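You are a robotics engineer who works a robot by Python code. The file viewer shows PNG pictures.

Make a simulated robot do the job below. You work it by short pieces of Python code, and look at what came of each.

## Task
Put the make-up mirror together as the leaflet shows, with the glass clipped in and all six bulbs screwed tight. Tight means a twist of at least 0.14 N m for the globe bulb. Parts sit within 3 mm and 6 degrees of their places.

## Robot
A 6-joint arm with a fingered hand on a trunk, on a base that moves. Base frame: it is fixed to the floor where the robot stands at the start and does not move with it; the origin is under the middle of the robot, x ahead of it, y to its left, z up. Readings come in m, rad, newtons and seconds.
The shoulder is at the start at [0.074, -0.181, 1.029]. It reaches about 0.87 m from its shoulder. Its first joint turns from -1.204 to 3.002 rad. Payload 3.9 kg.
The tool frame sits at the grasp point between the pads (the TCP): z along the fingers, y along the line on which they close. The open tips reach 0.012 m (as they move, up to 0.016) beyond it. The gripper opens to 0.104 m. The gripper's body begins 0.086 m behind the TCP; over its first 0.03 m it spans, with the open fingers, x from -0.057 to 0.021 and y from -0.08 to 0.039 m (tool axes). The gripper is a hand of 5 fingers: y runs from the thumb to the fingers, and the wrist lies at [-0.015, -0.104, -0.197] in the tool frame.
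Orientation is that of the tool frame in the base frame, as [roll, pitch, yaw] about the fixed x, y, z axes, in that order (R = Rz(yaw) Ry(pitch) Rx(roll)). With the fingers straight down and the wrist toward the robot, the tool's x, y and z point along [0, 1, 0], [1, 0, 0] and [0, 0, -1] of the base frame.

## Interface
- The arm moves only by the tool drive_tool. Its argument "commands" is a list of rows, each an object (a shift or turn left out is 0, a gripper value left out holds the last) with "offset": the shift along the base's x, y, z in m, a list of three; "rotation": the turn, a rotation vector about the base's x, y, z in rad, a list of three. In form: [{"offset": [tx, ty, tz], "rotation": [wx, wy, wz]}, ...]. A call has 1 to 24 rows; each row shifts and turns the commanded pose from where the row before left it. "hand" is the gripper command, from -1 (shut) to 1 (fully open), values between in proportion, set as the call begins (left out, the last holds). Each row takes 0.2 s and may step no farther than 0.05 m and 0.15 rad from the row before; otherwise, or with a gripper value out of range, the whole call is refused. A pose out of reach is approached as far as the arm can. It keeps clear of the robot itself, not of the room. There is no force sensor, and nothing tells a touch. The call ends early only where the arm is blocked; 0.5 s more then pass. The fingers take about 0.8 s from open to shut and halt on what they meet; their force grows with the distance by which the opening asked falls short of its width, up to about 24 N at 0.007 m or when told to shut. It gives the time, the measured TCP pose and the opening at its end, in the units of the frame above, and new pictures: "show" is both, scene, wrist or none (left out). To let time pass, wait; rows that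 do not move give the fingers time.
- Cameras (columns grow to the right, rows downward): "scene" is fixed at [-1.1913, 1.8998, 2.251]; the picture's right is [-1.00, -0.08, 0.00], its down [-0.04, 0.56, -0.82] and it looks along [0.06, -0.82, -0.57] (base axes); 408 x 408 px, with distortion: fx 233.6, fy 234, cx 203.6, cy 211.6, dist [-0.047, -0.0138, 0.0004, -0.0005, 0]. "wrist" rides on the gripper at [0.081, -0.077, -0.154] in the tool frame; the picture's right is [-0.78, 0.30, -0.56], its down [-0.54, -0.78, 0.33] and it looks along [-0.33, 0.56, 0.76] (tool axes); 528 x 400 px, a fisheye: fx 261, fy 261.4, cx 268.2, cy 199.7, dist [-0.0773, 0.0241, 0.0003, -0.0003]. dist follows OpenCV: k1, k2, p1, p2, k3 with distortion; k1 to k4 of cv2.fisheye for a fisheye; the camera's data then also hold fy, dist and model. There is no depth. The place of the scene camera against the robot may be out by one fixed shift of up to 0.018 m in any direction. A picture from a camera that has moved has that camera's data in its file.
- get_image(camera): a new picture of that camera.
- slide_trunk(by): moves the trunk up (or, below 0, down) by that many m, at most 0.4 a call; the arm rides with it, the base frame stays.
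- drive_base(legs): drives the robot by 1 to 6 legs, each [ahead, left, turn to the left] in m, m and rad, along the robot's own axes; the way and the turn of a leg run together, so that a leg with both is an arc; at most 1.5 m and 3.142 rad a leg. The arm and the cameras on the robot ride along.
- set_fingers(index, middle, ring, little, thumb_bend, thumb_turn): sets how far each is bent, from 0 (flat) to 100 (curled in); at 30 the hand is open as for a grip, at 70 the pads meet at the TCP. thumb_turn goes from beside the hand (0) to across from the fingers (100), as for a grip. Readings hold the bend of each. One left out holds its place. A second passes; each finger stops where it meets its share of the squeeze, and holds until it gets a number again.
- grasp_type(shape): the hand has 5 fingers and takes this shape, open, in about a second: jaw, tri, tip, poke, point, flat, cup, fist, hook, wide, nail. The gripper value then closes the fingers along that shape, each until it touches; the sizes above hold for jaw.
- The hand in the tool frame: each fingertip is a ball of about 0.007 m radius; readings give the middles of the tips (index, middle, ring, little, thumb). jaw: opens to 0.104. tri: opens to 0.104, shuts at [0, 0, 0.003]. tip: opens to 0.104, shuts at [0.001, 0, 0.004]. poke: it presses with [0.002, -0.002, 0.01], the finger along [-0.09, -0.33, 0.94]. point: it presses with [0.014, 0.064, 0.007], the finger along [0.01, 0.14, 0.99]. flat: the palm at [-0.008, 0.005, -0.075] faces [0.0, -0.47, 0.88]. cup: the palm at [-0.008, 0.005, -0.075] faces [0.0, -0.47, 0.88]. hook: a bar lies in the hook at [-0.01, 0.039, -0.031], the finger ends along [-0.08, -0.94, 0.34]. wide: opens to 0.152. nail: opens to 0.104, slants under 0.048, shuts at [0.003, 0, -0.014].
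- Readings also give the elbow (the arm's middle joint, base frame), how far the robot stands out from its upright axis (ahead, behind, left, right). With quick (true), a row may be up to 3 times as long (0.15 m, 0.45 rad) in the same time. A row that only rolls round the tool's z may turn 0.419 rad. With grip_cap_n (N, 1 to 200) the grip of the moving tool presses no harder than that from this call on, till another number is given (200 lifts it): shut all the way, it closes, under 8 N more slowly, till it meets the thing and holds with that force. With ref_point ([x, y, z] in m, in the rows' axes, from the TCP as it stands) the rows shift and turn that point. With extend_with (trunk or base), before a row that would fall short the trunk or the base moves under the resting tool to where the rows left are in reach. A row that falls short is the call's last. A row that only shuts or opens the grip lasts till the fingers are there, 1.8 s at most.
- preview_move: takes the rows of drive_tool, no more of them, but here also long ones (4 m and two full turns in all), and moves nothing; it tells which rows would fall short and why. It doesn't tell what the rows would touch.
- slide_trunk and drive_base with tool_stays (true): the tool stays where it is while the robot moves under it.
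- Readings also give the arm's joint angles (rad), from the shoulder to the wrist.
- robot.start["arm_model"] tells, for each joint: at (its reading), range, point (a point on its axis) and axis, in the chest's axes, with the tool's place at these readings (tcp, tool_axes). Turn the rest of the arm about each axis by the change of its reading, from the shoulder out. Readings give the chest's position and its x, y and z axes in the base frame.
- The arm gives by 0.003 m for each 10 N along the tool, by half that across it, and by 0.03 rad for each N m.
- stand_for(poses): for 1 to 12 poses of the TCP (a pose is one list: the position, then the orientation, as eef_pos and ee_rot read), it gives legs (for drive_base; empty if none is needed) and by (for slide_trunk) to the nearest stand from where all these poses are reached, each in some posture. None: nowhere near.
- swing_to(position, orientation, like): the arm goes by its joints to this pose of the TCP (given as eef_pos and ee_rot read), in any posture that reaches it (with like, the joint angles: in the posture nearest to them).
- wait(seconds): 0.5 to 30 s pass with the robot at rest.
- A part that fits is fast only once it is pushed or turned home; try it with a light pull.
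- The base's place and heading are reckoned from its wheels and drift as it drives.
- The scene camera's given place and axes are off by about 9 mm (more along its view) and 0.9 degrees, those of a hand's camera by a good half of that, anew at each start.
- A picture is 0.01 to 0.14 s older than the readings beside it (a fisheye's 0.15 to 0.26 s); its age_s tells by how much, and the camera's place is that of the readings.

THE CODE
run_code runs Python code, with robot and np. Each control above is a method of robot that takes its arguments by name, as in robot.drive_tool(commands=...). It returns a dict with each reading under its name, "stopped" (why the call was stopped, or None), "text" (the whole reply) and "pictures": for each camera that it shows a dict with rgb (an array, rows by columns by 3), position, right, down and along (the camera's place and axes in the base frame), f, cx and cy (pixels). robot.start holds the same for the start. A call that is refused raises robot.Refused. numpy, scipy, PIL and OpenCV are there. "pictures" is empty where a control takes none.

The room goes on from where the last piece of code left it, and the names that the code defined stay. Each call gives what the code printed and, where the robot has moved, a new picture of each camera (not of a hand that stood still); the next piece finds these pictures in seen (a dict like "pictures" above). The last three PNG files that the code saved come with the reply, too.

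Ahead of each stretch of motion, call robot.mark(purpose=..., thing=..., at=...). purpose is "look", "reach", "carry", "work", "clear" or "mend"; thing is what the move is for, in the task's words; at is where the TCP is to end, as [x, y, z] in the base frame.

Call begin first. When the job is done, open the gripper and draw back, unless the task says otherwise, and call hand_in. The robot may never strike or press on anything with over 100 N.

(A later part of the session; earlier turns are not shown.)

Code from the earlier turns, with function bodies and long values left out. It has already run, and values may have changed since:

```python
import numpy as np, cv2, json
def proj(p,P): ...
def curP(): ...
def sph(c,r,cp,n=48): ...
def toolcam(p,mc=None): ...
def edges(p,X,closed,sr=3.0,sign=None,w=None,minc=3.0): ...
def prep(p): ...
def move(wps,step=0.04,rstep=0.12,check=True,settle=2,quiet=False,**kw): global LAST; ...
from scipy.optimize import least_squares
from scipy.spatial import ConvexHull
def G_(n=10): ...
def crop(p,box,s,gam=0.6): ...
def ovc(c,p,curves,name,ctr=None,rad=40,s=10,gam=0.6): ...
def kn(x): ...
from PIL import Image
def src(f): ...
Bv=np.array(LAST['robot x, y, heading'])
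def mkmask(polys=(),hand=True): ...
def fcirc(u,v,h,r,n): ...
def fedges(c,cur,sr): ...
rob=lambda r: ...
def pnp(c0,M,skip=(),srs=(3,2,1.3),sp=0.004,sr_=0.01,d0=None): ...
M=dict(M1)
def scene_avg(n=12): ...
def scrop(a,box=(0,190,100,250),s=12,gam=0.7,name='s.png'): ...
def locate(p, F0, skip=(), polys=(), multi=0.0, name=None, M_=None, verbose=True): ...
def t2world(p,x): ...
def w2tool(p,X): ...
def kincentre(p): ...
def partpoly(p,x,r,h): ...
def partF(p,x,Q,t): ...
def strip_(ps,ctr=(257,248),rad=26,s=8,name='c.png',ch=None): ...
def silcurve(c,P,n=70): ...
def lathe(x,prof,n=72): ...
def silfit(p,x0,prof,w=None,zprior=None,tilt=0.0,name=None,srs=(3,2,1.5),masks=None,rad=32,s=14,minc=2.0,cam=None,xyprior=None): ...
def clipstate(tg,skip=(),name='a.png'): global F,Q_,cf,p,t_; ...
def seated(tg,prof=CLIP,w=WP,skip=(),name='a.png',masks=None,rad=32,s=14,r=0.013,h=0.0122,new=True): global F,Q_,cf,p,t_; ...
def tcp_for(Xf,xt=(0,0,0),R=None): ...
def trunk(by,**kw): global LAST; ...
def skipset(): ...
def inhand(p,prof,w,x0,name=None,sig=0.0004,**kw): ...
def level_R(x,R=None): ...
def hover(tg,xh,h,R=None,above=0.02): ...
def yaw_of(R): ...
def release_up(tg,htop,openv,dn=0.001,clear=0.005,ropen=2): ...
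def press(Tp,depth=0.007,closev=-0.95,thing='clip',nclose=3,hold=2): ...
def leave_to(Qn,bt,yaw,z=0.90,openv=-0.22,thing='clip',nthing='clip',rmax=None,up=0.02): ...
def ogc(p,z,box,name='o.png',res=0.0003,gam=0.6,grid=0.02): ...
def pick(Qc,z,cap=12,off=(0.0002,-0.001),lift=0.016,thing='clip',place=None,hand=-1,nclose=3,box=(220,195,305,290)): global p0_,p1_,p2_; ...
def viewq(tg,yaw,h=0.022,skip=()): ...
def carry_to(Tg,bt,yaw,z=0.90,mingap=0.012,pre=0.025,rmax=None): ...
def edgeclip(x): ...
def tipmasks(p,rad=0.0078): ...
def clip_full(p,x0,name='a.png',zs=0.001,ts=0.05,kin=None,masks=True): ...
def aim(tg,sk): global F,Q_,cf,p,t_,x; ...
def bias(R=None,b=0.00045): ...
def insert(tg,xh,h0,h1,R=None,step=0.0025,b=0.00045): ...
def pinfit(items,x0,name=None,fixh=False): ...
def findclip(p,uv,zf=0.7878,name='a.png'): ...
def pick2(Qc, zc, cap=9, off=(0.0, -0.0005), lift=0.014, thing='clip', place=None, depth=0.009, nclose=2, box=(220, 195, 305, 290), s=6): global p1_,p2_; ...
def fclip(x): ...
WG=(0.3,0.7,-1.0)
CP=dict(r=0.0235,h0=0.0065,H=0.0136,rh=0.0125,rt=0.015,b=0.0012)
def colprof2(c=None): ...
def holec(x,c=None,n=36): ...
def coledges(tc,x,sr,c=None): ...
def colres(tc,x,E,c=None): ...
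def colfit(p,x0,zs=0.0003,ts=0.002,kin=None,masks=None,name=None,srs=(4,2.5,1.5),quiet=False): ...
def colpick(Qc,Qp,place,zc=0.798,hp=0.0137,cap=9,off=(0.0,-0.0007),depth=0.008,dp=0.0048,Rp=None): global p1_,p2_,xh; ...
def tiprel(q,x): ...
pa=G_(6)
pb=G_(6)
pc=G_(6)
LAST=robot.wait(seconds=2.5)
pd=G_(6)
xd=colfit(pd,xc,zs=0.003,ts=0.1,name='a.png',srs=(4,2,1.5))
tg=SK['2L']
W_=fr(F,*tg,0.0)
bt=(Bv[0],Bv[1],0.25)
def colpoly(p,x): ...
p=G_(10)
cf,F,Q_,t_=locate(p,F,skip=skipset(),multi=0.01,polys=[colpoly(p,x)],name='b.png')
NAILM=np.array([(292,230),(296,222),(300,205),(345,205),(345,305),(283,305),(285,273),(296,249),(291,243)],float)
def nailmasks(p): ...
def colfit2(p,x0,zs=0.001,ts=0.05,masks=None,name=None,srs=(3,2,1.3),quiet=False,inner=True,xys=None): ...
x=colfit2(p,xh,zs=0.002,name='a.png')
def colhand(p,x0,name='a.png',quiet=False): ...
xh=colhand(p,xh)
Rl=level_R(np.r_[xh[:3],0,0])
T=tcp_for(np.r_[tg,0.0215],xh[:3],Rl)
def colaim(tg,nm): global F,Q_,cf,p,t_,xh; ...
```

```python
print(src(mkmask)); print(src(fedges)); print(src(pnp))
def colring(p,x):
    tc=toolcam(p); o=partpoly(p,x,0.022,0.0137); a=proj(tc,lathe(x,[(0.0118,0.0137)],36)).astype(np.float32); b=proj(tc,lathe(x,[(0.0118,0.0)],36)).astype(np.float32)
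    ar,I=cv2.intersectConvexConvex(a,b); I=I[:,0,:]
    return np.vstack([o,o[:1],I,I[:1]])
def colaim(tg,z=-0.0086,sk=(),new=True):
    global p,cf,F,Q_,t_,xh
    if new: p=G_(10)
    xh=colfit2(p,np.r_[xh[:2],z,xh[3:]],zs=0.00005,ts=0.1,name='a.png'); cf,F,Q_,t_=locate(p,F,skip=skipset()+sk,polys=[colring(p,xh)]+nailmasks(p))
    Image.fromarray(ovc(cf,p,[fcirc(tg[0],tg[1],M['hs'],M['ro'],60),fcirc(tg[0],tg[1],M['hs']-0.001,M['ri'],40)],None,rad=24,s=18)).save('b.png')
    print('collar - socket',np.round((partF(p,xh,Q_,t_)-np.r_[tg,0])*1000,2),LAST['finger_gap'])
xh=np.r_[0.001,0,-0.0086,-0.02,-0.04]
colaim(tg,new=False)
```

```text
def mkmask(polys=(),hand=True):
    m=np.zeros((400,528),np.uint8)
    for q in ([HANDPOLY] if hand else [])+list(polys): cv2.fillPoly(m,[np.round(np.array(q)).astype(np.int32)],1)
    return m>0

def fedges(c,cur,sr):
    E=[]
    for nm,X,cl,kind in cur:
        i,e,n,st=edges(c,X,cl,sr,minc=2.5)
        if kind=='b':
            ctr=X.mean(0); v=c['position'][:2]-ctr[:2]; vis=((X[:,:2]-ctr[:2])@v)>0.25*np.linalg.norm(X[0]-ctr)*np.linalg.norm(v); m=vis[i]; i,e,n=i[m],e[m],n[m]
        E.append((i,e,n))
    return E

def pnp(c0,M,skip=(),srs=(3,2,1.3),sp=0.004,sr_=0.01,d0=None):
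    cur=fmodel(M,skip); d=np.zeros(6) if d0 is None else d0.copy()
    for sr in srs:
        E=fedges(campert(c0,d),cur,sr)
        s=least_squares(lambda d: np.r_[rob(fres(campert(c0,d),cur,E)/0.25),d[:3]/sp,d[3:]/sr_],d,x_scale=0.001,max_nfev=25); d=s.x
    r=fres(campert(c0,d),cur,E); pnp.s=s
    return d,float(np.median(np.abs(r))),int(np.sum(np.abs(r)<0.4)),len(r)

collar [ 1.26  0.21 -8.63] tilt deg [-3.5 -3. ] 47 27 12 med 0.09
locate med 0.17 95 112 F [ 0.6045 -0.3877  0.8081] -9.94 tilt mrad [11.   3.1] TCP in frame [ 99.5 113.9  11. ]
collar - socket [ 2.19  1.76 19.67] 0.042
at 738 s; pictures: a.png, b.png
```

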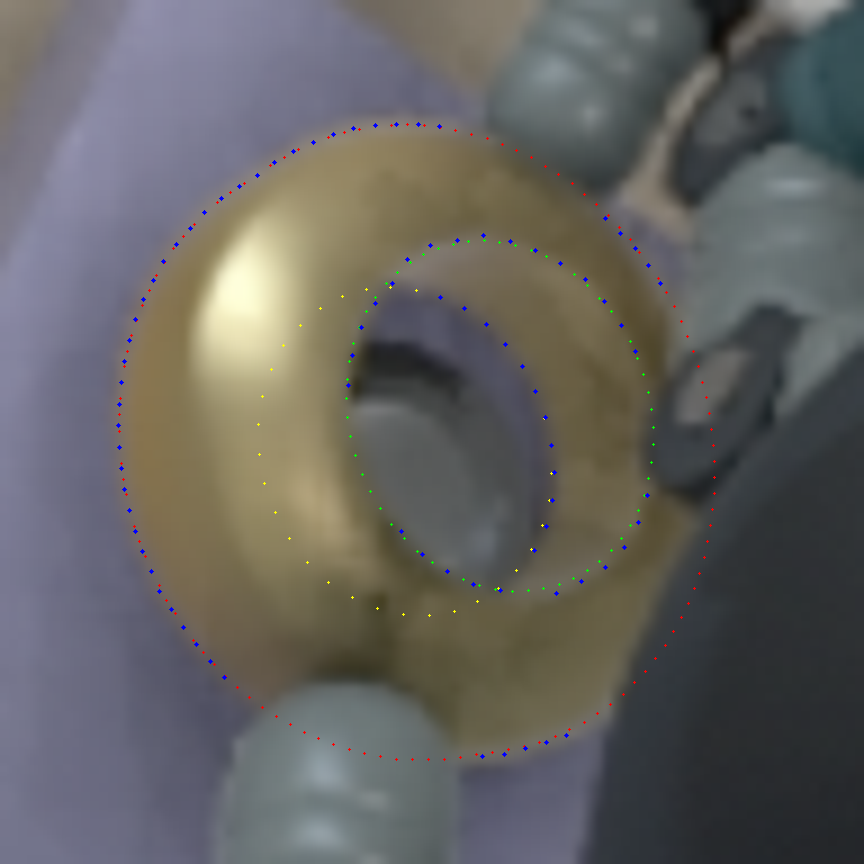

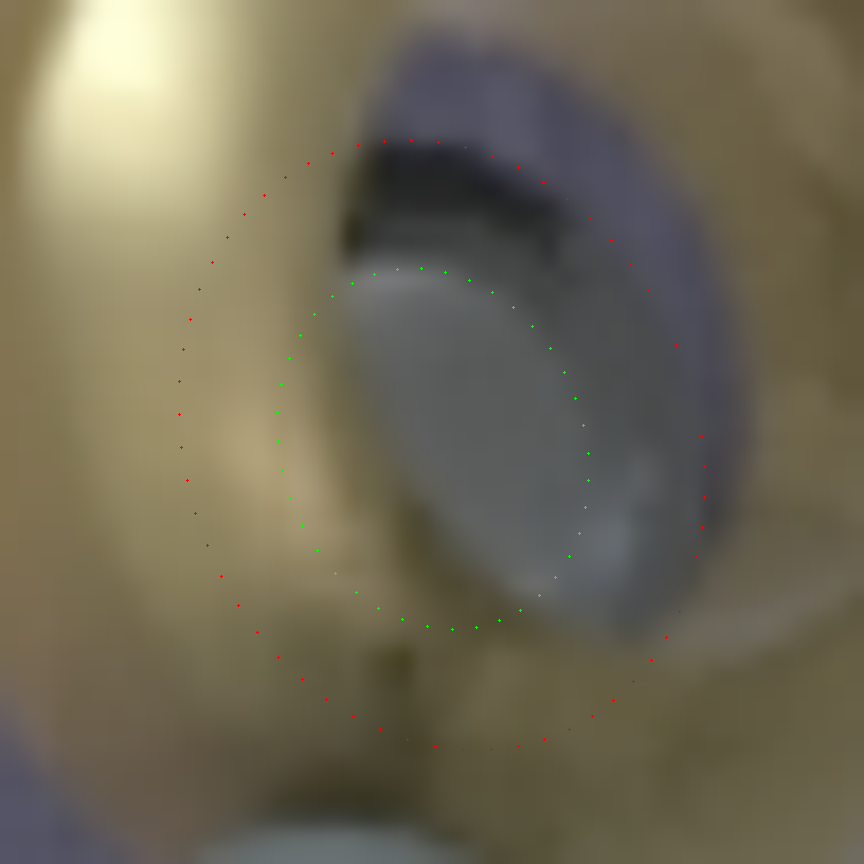

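```python
T=tcp_for(np.r_[tg,0.0195],xh[:3]); move([(T,None)],settle=3)
colaim(tg)
```

```text
t 739.3 pos [ 0.7264 -0.2917  0.8168] err [ 6.6  2.3 -2.2] rot [ 4.  -9.8 -7.3] gap 0.0418 q [ 0.23  0.62  1.57  0.34 -1.18  0.46]
collar [ 1.3   0.22 -8.63] tilt deg [-4.3 -2.7] 47 29 12 med 0.09
locate med 0.09 108 121 F [ 0.6038 -0.3871  0.8071] -9.9 tilt mrad [14.3  3.2] TCP in frame [ 98.1 111.6  12. ]
collar - socket [ 0.78 -0.55 20.58] 0.0418
at 739 s; pictures: scene, wrist, a.png, b.png
```

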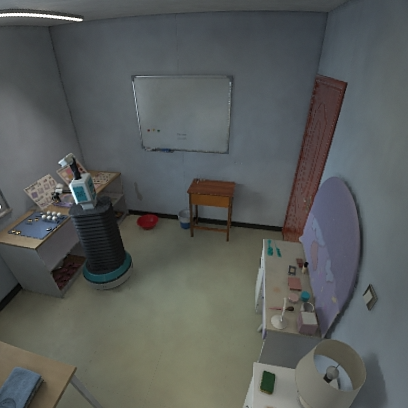

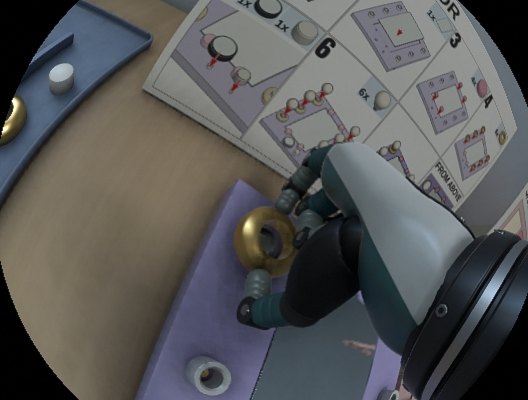

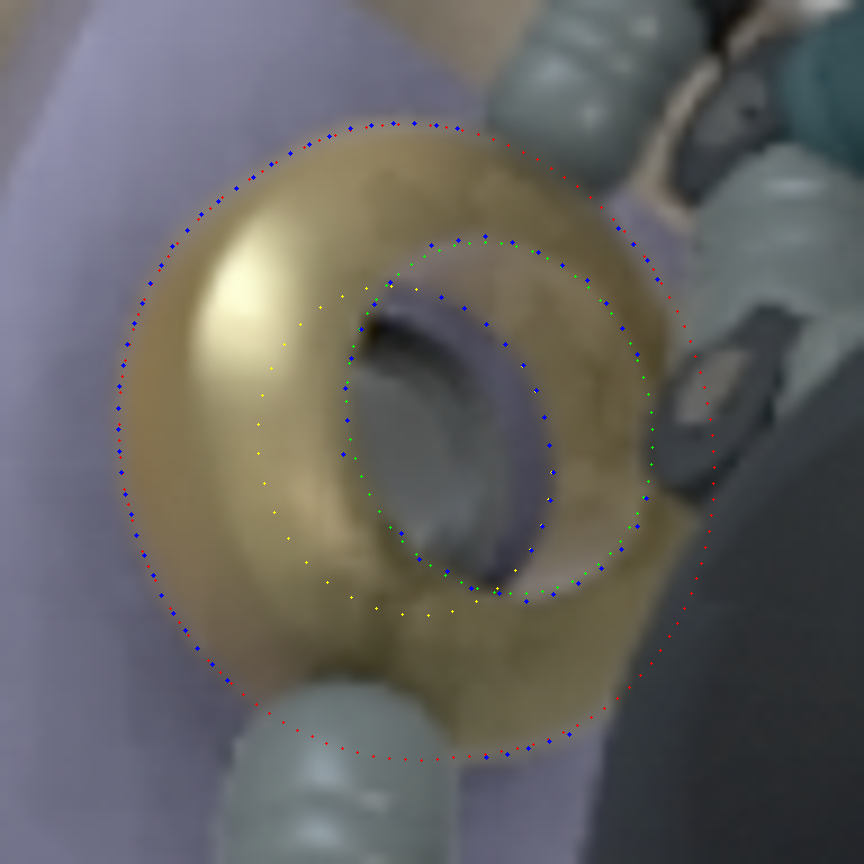

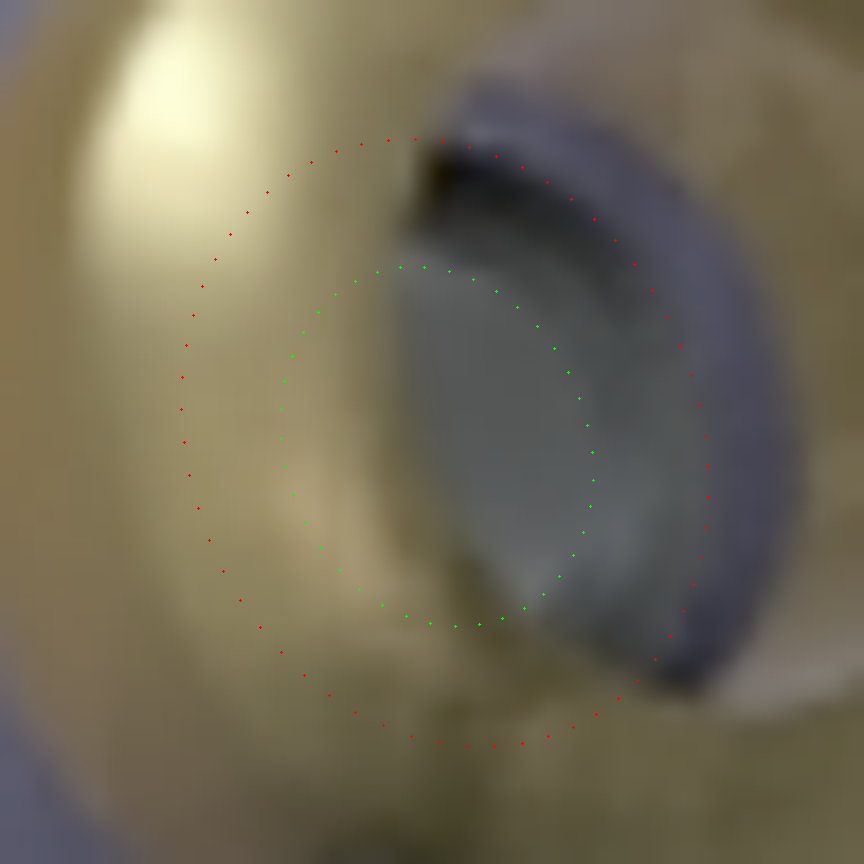

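```python
T0=tcp_for(np.r_[tg+[0.0003,-0.0002],0],xh[:3])
move([(T0+[0,0,0.0195],None),(T0+[0,0,0.0115],None,0.002)],settle=2)
colaim(tg,sk=('s2L',)); colfit2(p,xh,zs=0.002,ts=0.1)
```

```text
t 740.8 pos [ 0.7249 -0.2917  0.807 ] err [ 5.8  1.9 -3. ] rot [  5.  -10.   -7.3] gap 0.0418 q [ 0.23  0.61  1.55  0.33 -1.15  0.46]
collar [ 1.55  0.41 -8.62] tilt deg [-2.2 -2.3] 48 21 1 med 0.07
locate med 0.17 80 99 F [ 0.605  -0.3871  0.808 ] -9.69 tilt mrad [4.6 7.5] TCP in frame [ 96.7 111.4   1.9]
collar - socket [-0.29 -0.58 10.55] 0.0418
collar [ 1.99 -0.33 -9.86] tilt deg [-1.3 -2.4] 47 24 1 med 0.08
at 741 s; pictures: scene, wrist, a.png, b.png
```

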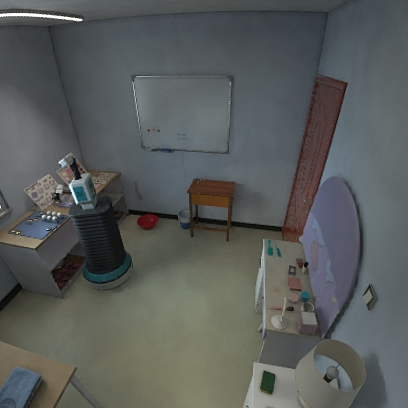

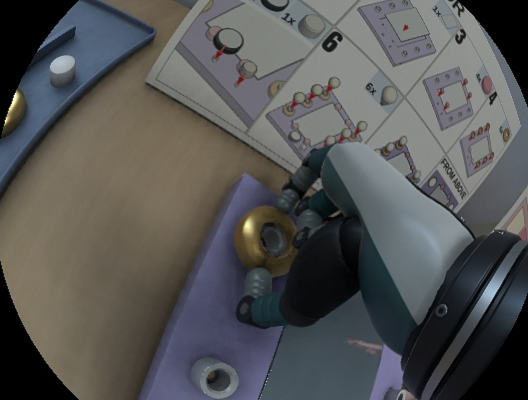

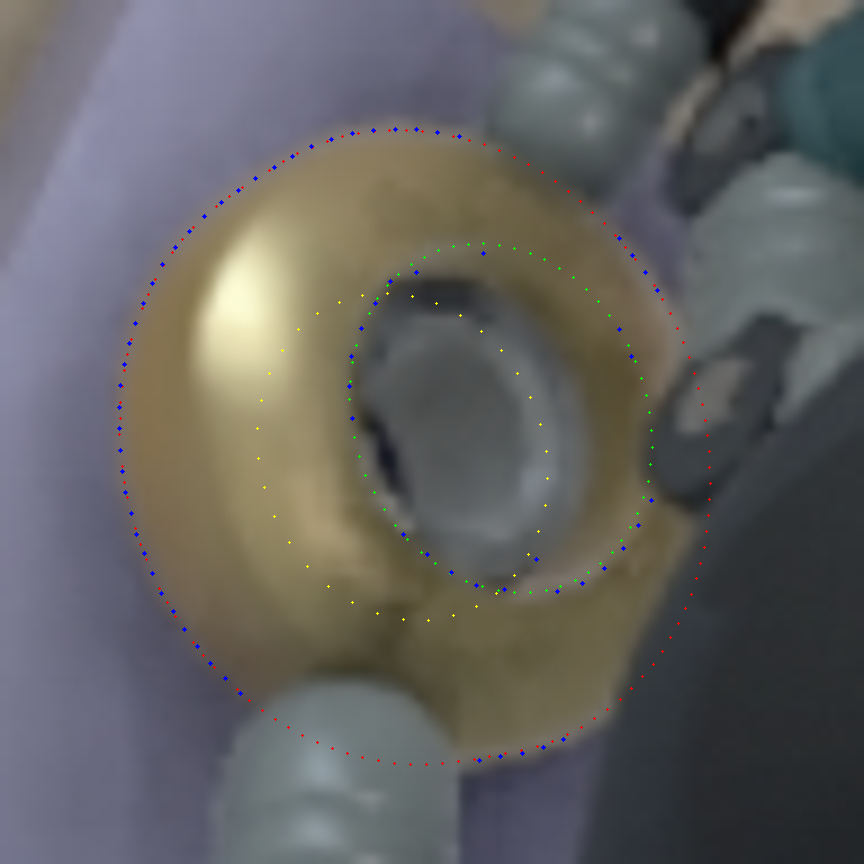

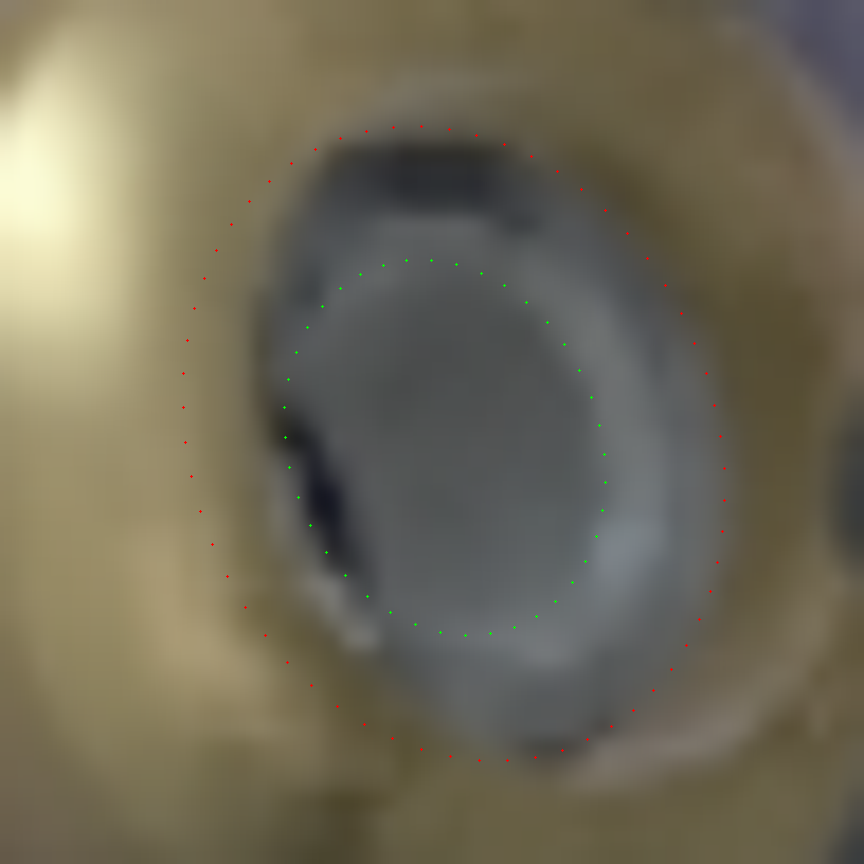

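```python
move([(T0+[0,0,0.001],None,0.003)],settle=1,quiet=True)
move([],check=False,settle=2,hand=-0.085,grip_cap_n=200,quiet=True)
move([(T0+[0,0,0.0135],None,0.007)],settle=2)
def colseat(tg,sk=(),new=True,name='a.png'):
    global p,cf,F,Q_,t_
    if new: p=G_(10)
    X=np.r_[tg,0]; xt=w2tool(p,Q_@X+t_)
    cf,F,Q_,t_=locate(p,F,skip=skipset()+sk,polys=nailmasks(p)); xt=w2tool(p,Q_@X+t_)
    so=proj(toolcam(p),lathe(np.r_[xt,0,0],[(0.0128,0.0137),(0.0128,0.0178)],24)); so=so[ConvexHull(so).vertices]
    n_=p['cR'].T@(-Q_[:,2]); tl=np.r_[-n_[1],n_[0]]
    a=colfit2(p,np.r_[xt,tl],zs=0.00005,ts=0.002,masks=nailmasks(p)+[so],name=name,inner=False,quiet=True); m=colfit2.med
    b=colfit2(p,np.r_[xt,tl],zs=0.003,ts=0.002,xys=0.00005,masks=nailmasks(p)+[so],inner=False,quiet=True)
    print('if down',np.round((partF(p,a,Q_,t_)-X)*1000,2),round(m,2),'if centred',np.round((partF(p,b,Q_,t_)-X)*1000,2),round(colfit2.med,2))
colseat(tg,('s2Lb',)); pS=p
```

```text
t 745.4 pos [ 0.7245 -0.2913  0.8085] err [ 5.4  2.3 -3.5] rot [ 5.3 -8.  -7.3] gap 0.0483 q [ 0.22  0.61  1.56  0.34 -1.16  0.46]
locate med 0.16 87 102 F [ 0.6058 -0.3871  0.8087] -9.8 tilt mrad [6.4 5.6] TCP in frame [ 95.7 111.4   3.2]
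if down [-1.27 -0.39  0.05] 0.28 if centred [-0.11 -0.1   0.02] 0.44
at 745 s; pictures: scene, wrist, a.png
```

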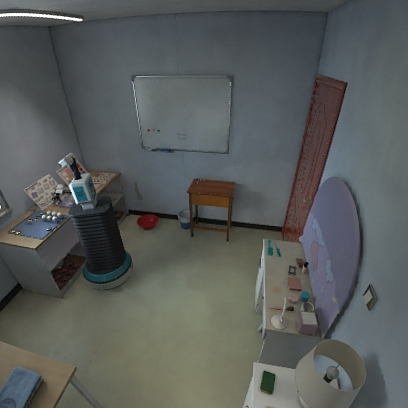

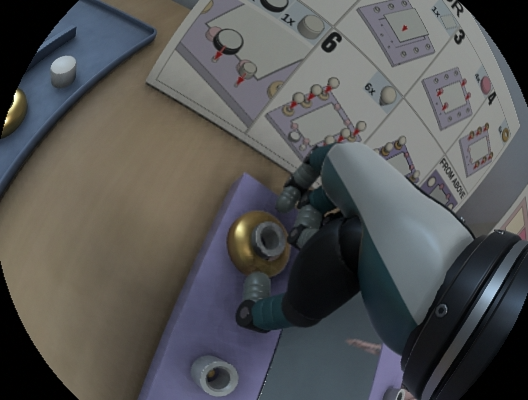

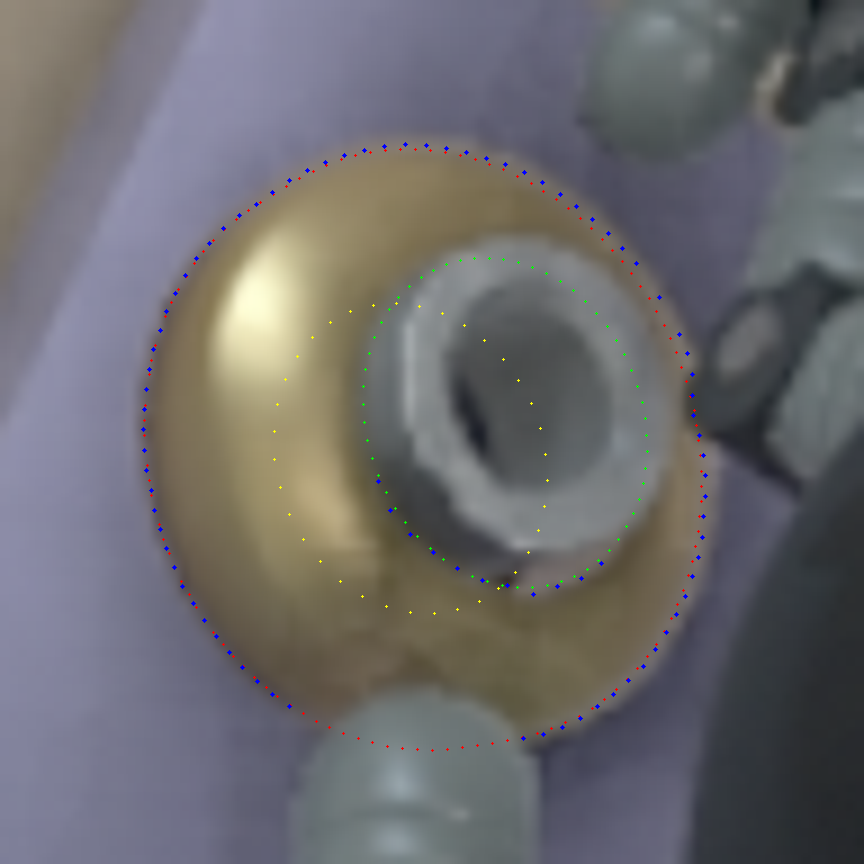

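```python
Tp=tcp_for(np.r_[tg,0],(0.001,-0.0003,0))
robot.mark(purpose='work',thing='collar',at=list(Tp-[0,0,0.008]))
move([(Tp+[0,0,0.0035],None),(Tp+[0,0,0.0035],None),(Tp+[0,0,0.0035],None),(Tp-[0,0,0.0085],None,0.003)],settle=2,hand=-0.44)
p=G_(8); print(np.round(np.array(LAST['fingertips'])[[0,4]]*1000,1).tolist())
colseat(tg,('s2Lb',),new=False); print(tiprel(p,np.r_[w2tool(p,Q_@np.r_[tg,0]+t_),0,0]))
```

```text
t 747.8 pos [ 0.7295 -0.2906  0.8073] err [8.2 2.3 7.1] rot [  3.6 -18.   -6.3] gap 0.0297 q [ 0.24  0.6   1.53  0.33 -1.13  0.45]
[[1.6, 19.6, -14.7], [1.0, -21.1, -18.2]]
locate med 0.33 19 36 F [ 0.6031 -0.3859  0.8088] -10.75 tilt mrad [-1.3 -4.2] TCP in frame [ 98.8 113.4  -8.6]
if down [ 1.07  1.11 -0.02] 0.24 if centred [0.02 0.02 0.15] 0.32
[[21.0, 6.1, 85.7], [8.5, 47.2, -173.7], [19.8, 9.6, -87.2]]
at 748 s; pictures: scene, wrist, a.png
```

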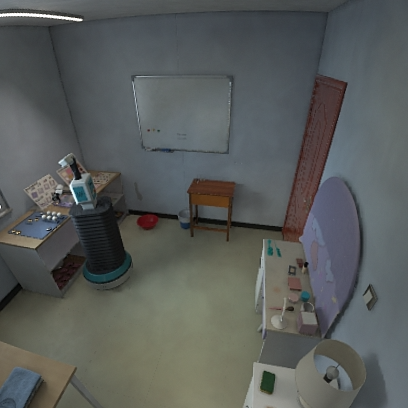

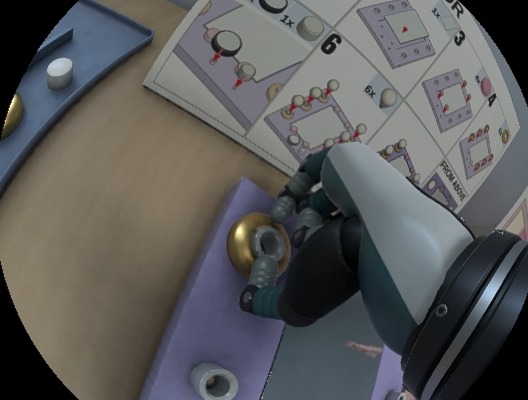

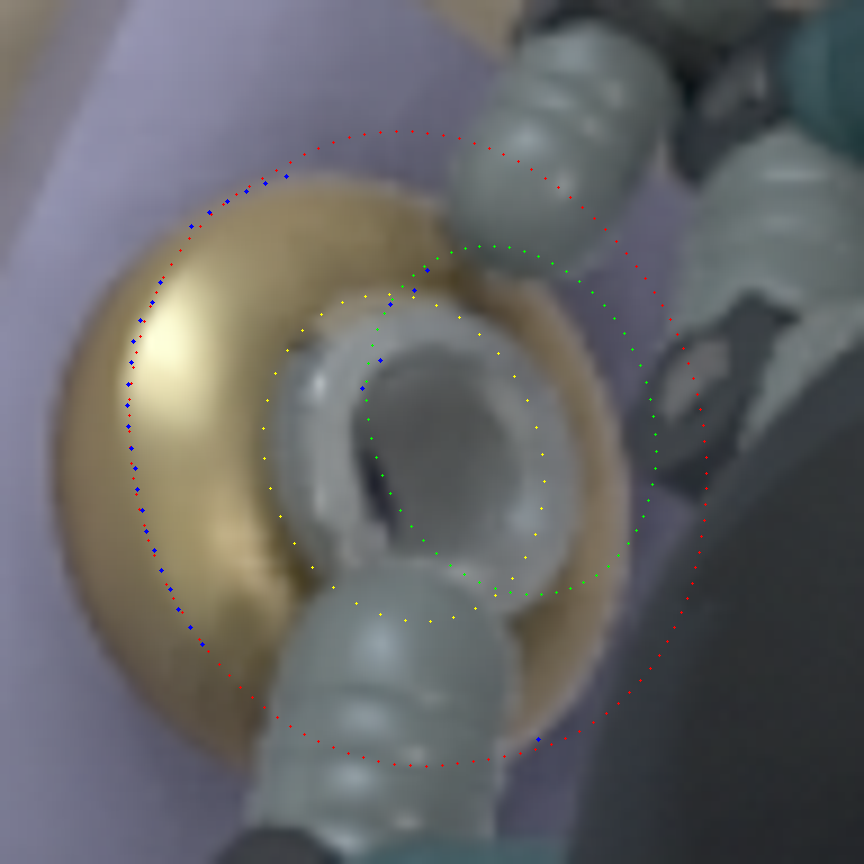

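```python
move([(Tp+[0,0,0.004],None,0.006)],settle=0,quiet=True)
move([],check=False,settle=3,hand=-0.085,quiet=True)
colseat(tg,('s2Lb',)); pS2=p
Tg_=tcp_for(np.r_[tg,0],(0.001,-0.0003,-0.0082))
robot.mark(purpose='work',thing='collar',at=list(Tg_))
move([(Tg_,None,0.005)],settle=1,quiet=True)
move([],check=False,settle=3,hand=-1,grip_cap_n=4)
pa=G_(6)
move([(Tg_+[0,0,0.006],None,0.003)],settle=2)
colseat(tg,('s2Lb',),name='b.png')
Image.fromarray(np.hstack([np.array(crop(q,(215,190,315,300),4,0.6)) for q in (pS,pS2,pa,p)])).save('c.png')
```

```text
locate med 0.16 83 95 F [ 0.6057 -0.3873  0.809 ] -9.83 tilt mrad [8.3 4. ] TCP in frame [ 97.8 112.7   3.8]
if down [-0.82 -0.21  0.05] 0.32 if centred [-0.11 -0.09  0.08] 0.41
t 752.5 pos [ 0.7279 -0.2913  0.7982] err [ 6.8  1.9 -2.6] rot [ 4.1 -8.8 -7.3] gap 0.0421 q [ 0.23  0.6   1.52  0.32 -1.13  0.45]
t 753.4 pos [ 0.7273 -0.2905  0.8042] err [ 6.2  2.7 -2.6] rot [ 4.1 -8.8 -7.3] gap 0.0419 q [ 0.23  0.6   1.54  0.33 -1.14  0.45]
locate med 0.17 74 93 F [ 0.6058 -0.3861  0.8092] -9.78 tilt mrad [6.7 6.1] TCP in frame [ 97.9 111.2  -2.5]
if down [ 3.33 -1.85 -0.01] 0.25 if centred [0.06 0.07 6.55] 0.13
at 753 s; pictures: scene, wrist, a.png, b.png, c.png
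```

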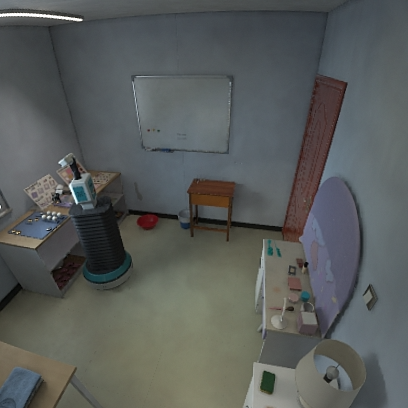

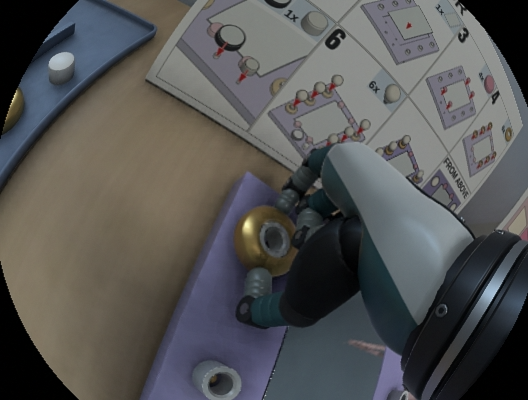

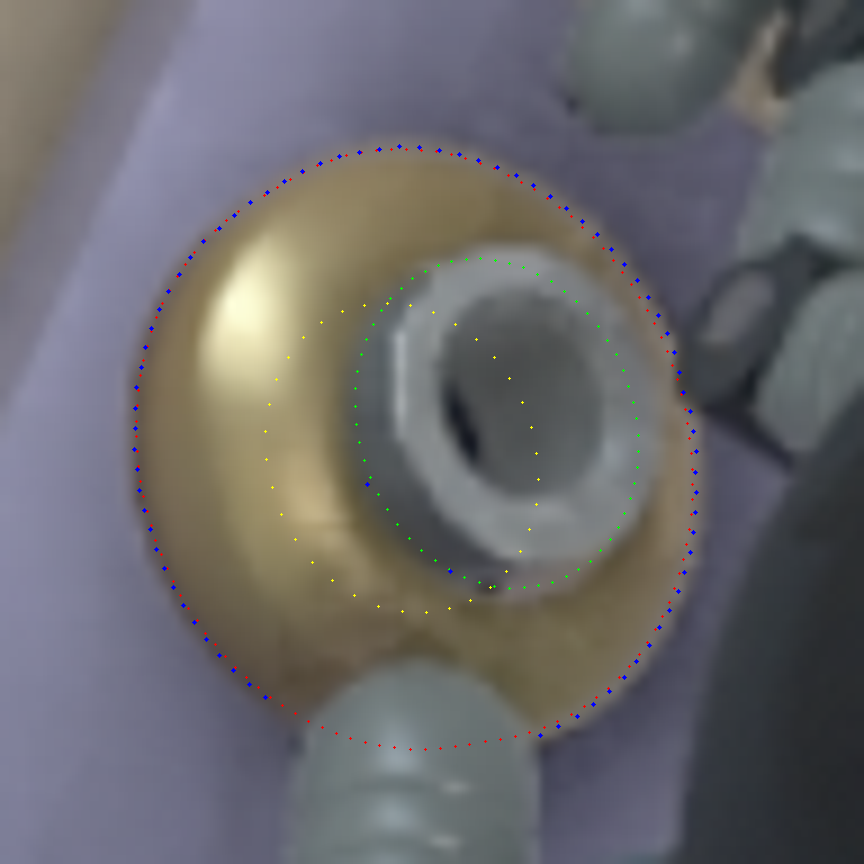

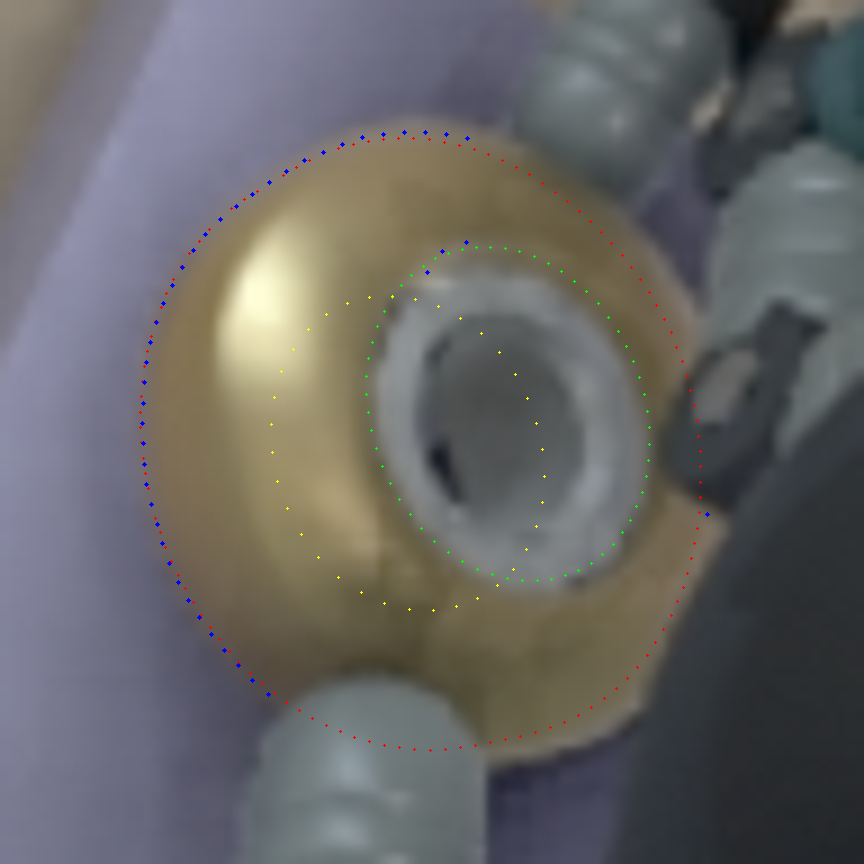

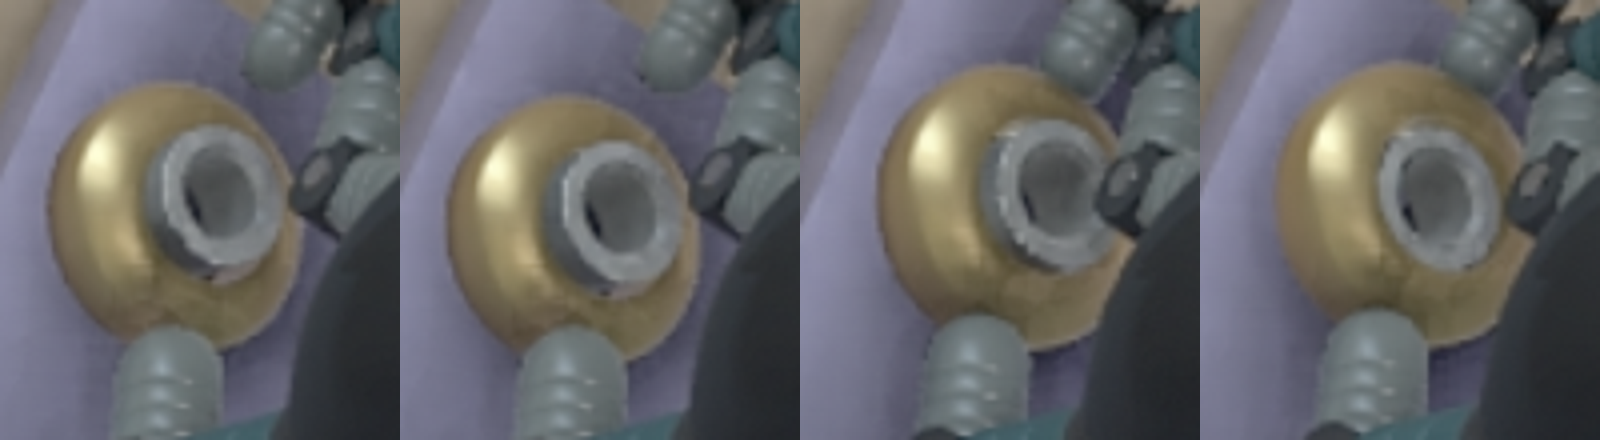

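```python
robot.mark(purpose='work',thing='collar',at=list(Tp-[0,0,0.008]))
move([(Tg_+[0,0,0.0005],None,0.003)],settle=1,quiet=True)
move([],check=False,settle=2,hand=-0.085,grip_cap_n=200,quiet=True)
Tp=tcp_for(np.r_[tg+[-0.0015,0.0005],0],(0.001,-0.0003,0))
move([(Tp+[0,0,0.0045],None,0.007)],settle=0,quiet=True)
move([(Tp+[0,0,0.0045],None),(Tp+[0,0,0.0045],None),(Tp+[0,0,0.0045],None),(Tp-[0,0,0.009],None,0.003)],settle=3,hand=-0.36)
p=G_(8); print(np.round(np.array(LAST['fingertips'])[[0,4]]*1000,1).tolist())
q=dict(p); q['cp']=p['cp']+[0.002,0,curP()[2]-p['cp'][2]+0.003]
cf_,F_,Qq,tq=locate(q,F,skip=skipset()+('s2Lb',),polys=nailmasks(p),multi=0.005)
xt=w2tool(q,Qq@np.r_[tg,0]+tq); print(xt,tiprel(p,np.r_[xt,0,0]))
x=colfit2(p,np.r_[xt,0,0],zs=0.002,ts=0.02,inner=False,name='a.png'); print(np.round((partF(q,x,Qq,tq)-np.r_[tg,0])*1000,2))
```

```text
t 759.8 pos [ 0.7243 -0.2891  0.8075] err [4.4 2.1 7.3] rot [  1.9 -15.7  -7.3] gap 0.036 q [ 0.23  0.6   1.54  0.32 -1.14  0.46]
[[1.3, 25.3, -13.5], [1.8, -25.0, -16.4]]
locate med 0.18 74 96 F [ 0.6078 -0.3865  0.8098] -9.63 tilt mrad [10.8  4.5] TCP in frame [ 96.5 113.1   0.7]
[0.0004 0.001  0.0007] [[24.3, 14.2, 87.8], [10.7, 53.4, -158.4], [26.1, 17.1, -86.9]]
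collar [ 0.22 -0.17 -1.  ] tilt deg [-1.9 -0.4] 56 27 0 med 0.09
[-1.22 -0.15  1.74]
at 760 s; pictures: scene, wrist, a.png
```

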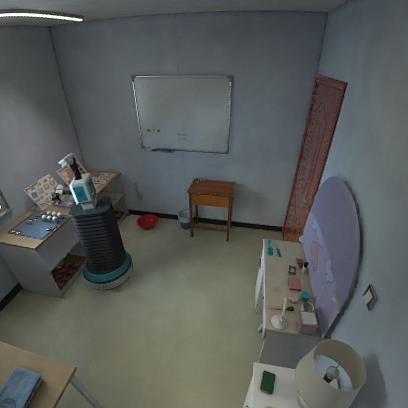

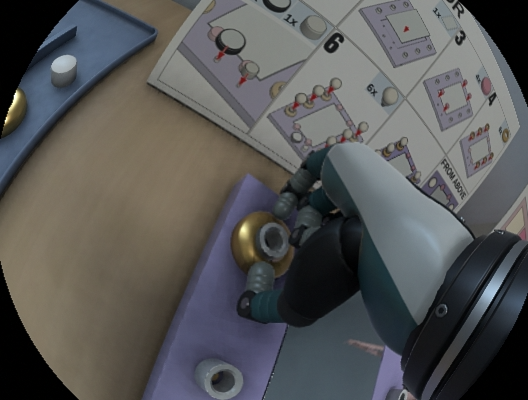

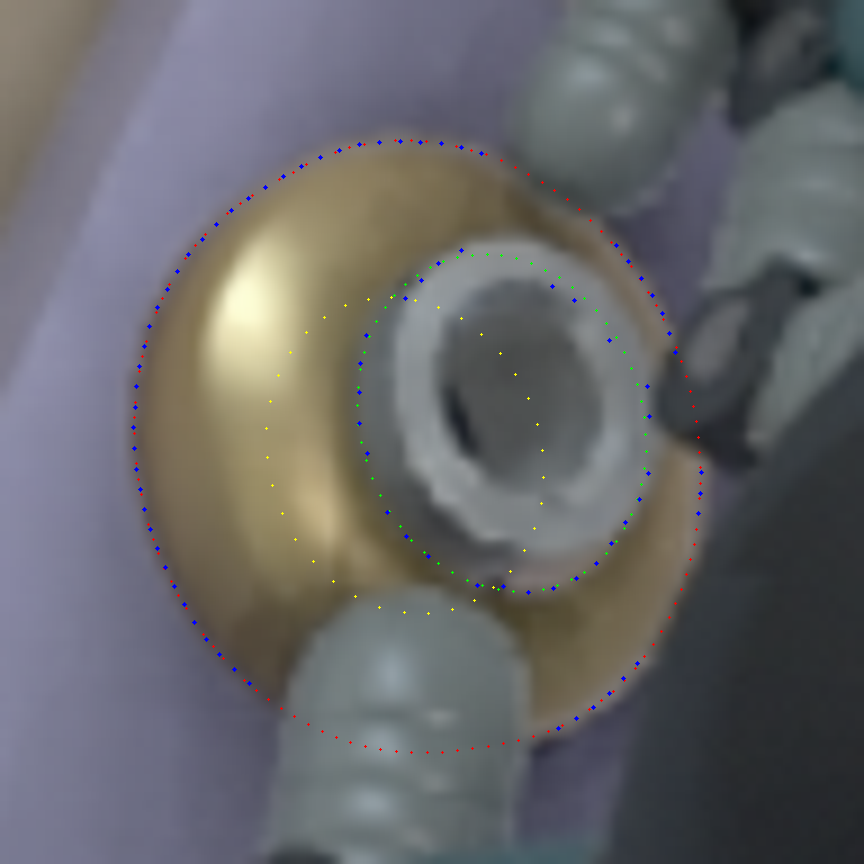

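```python
move([(Tp+[0,0,0.003],None,0.006)],settle=0,quiet=True)
move([],check=False,settle=3,hand=-0.085,quiet=True)
colseat(tg,('s2Lb',)); pS2=p
Tg_=tcp_for(np.r_[tg,0],(0.001,-0.0003,-0.0075))
move([(Tg_,None,0.005)],settle=1,quiet=True)
move([],check=False,settle=3,hand=-1,grip_cap_n=2)
pa=G_(6)
move([(Tg_+[0,0,0.005],None,0.003)],settle=2)
colseat(tg,('s2Lb',),name='b.png')
Image.fromarray(np.hstack([np.array(crop(q,(215,190,315,300),4,0.6)) for q in (pS,pS2,pa,p)])).save('c.png')
```

```text
locate med 0.15 85 101 F [ 0.6057 -0.3862  0.8083] -9.74 tilt mrad [6.8 7. ] TCP in frame [ 96.4 112.9   3.9]
if down [-0.67 -0.84  0.05] 0.29 if centred [-0.12 -0.12  0.9 ] 0.52
t 764.4 pos [ 0.7276 -0.2899  0.7988] err [ 6.6  2.  -2. ] rot [ 6.6 -6.2 -7.3] gap 0.0435 q [ 0.23  0.59  1.52  0.32 -1.13  0.45]
t 765.2 pos [ 0.7274 -0.289   0.8045] err [ 6.4  2.9 -1.3] rot [ 6.6 -6.2 -7.3] gap 0.0437 q [ 0.23  0.6   1.54  0.32 -1.14  0.45]
locate med 0.17 74 90 F [ 0.6055 -0.3866  0.8085] -9.78 tilt mrad [7.8 4.3] TCP in frame [ 97.7 112.9  -2.7]
if down [ 3.74 -1.13 -0.  ] 0.19 if centred [0.08 0.07 5.29] 0.45
at 765 s; pictures: scene, wrist, a.png, b.png, c.png
```

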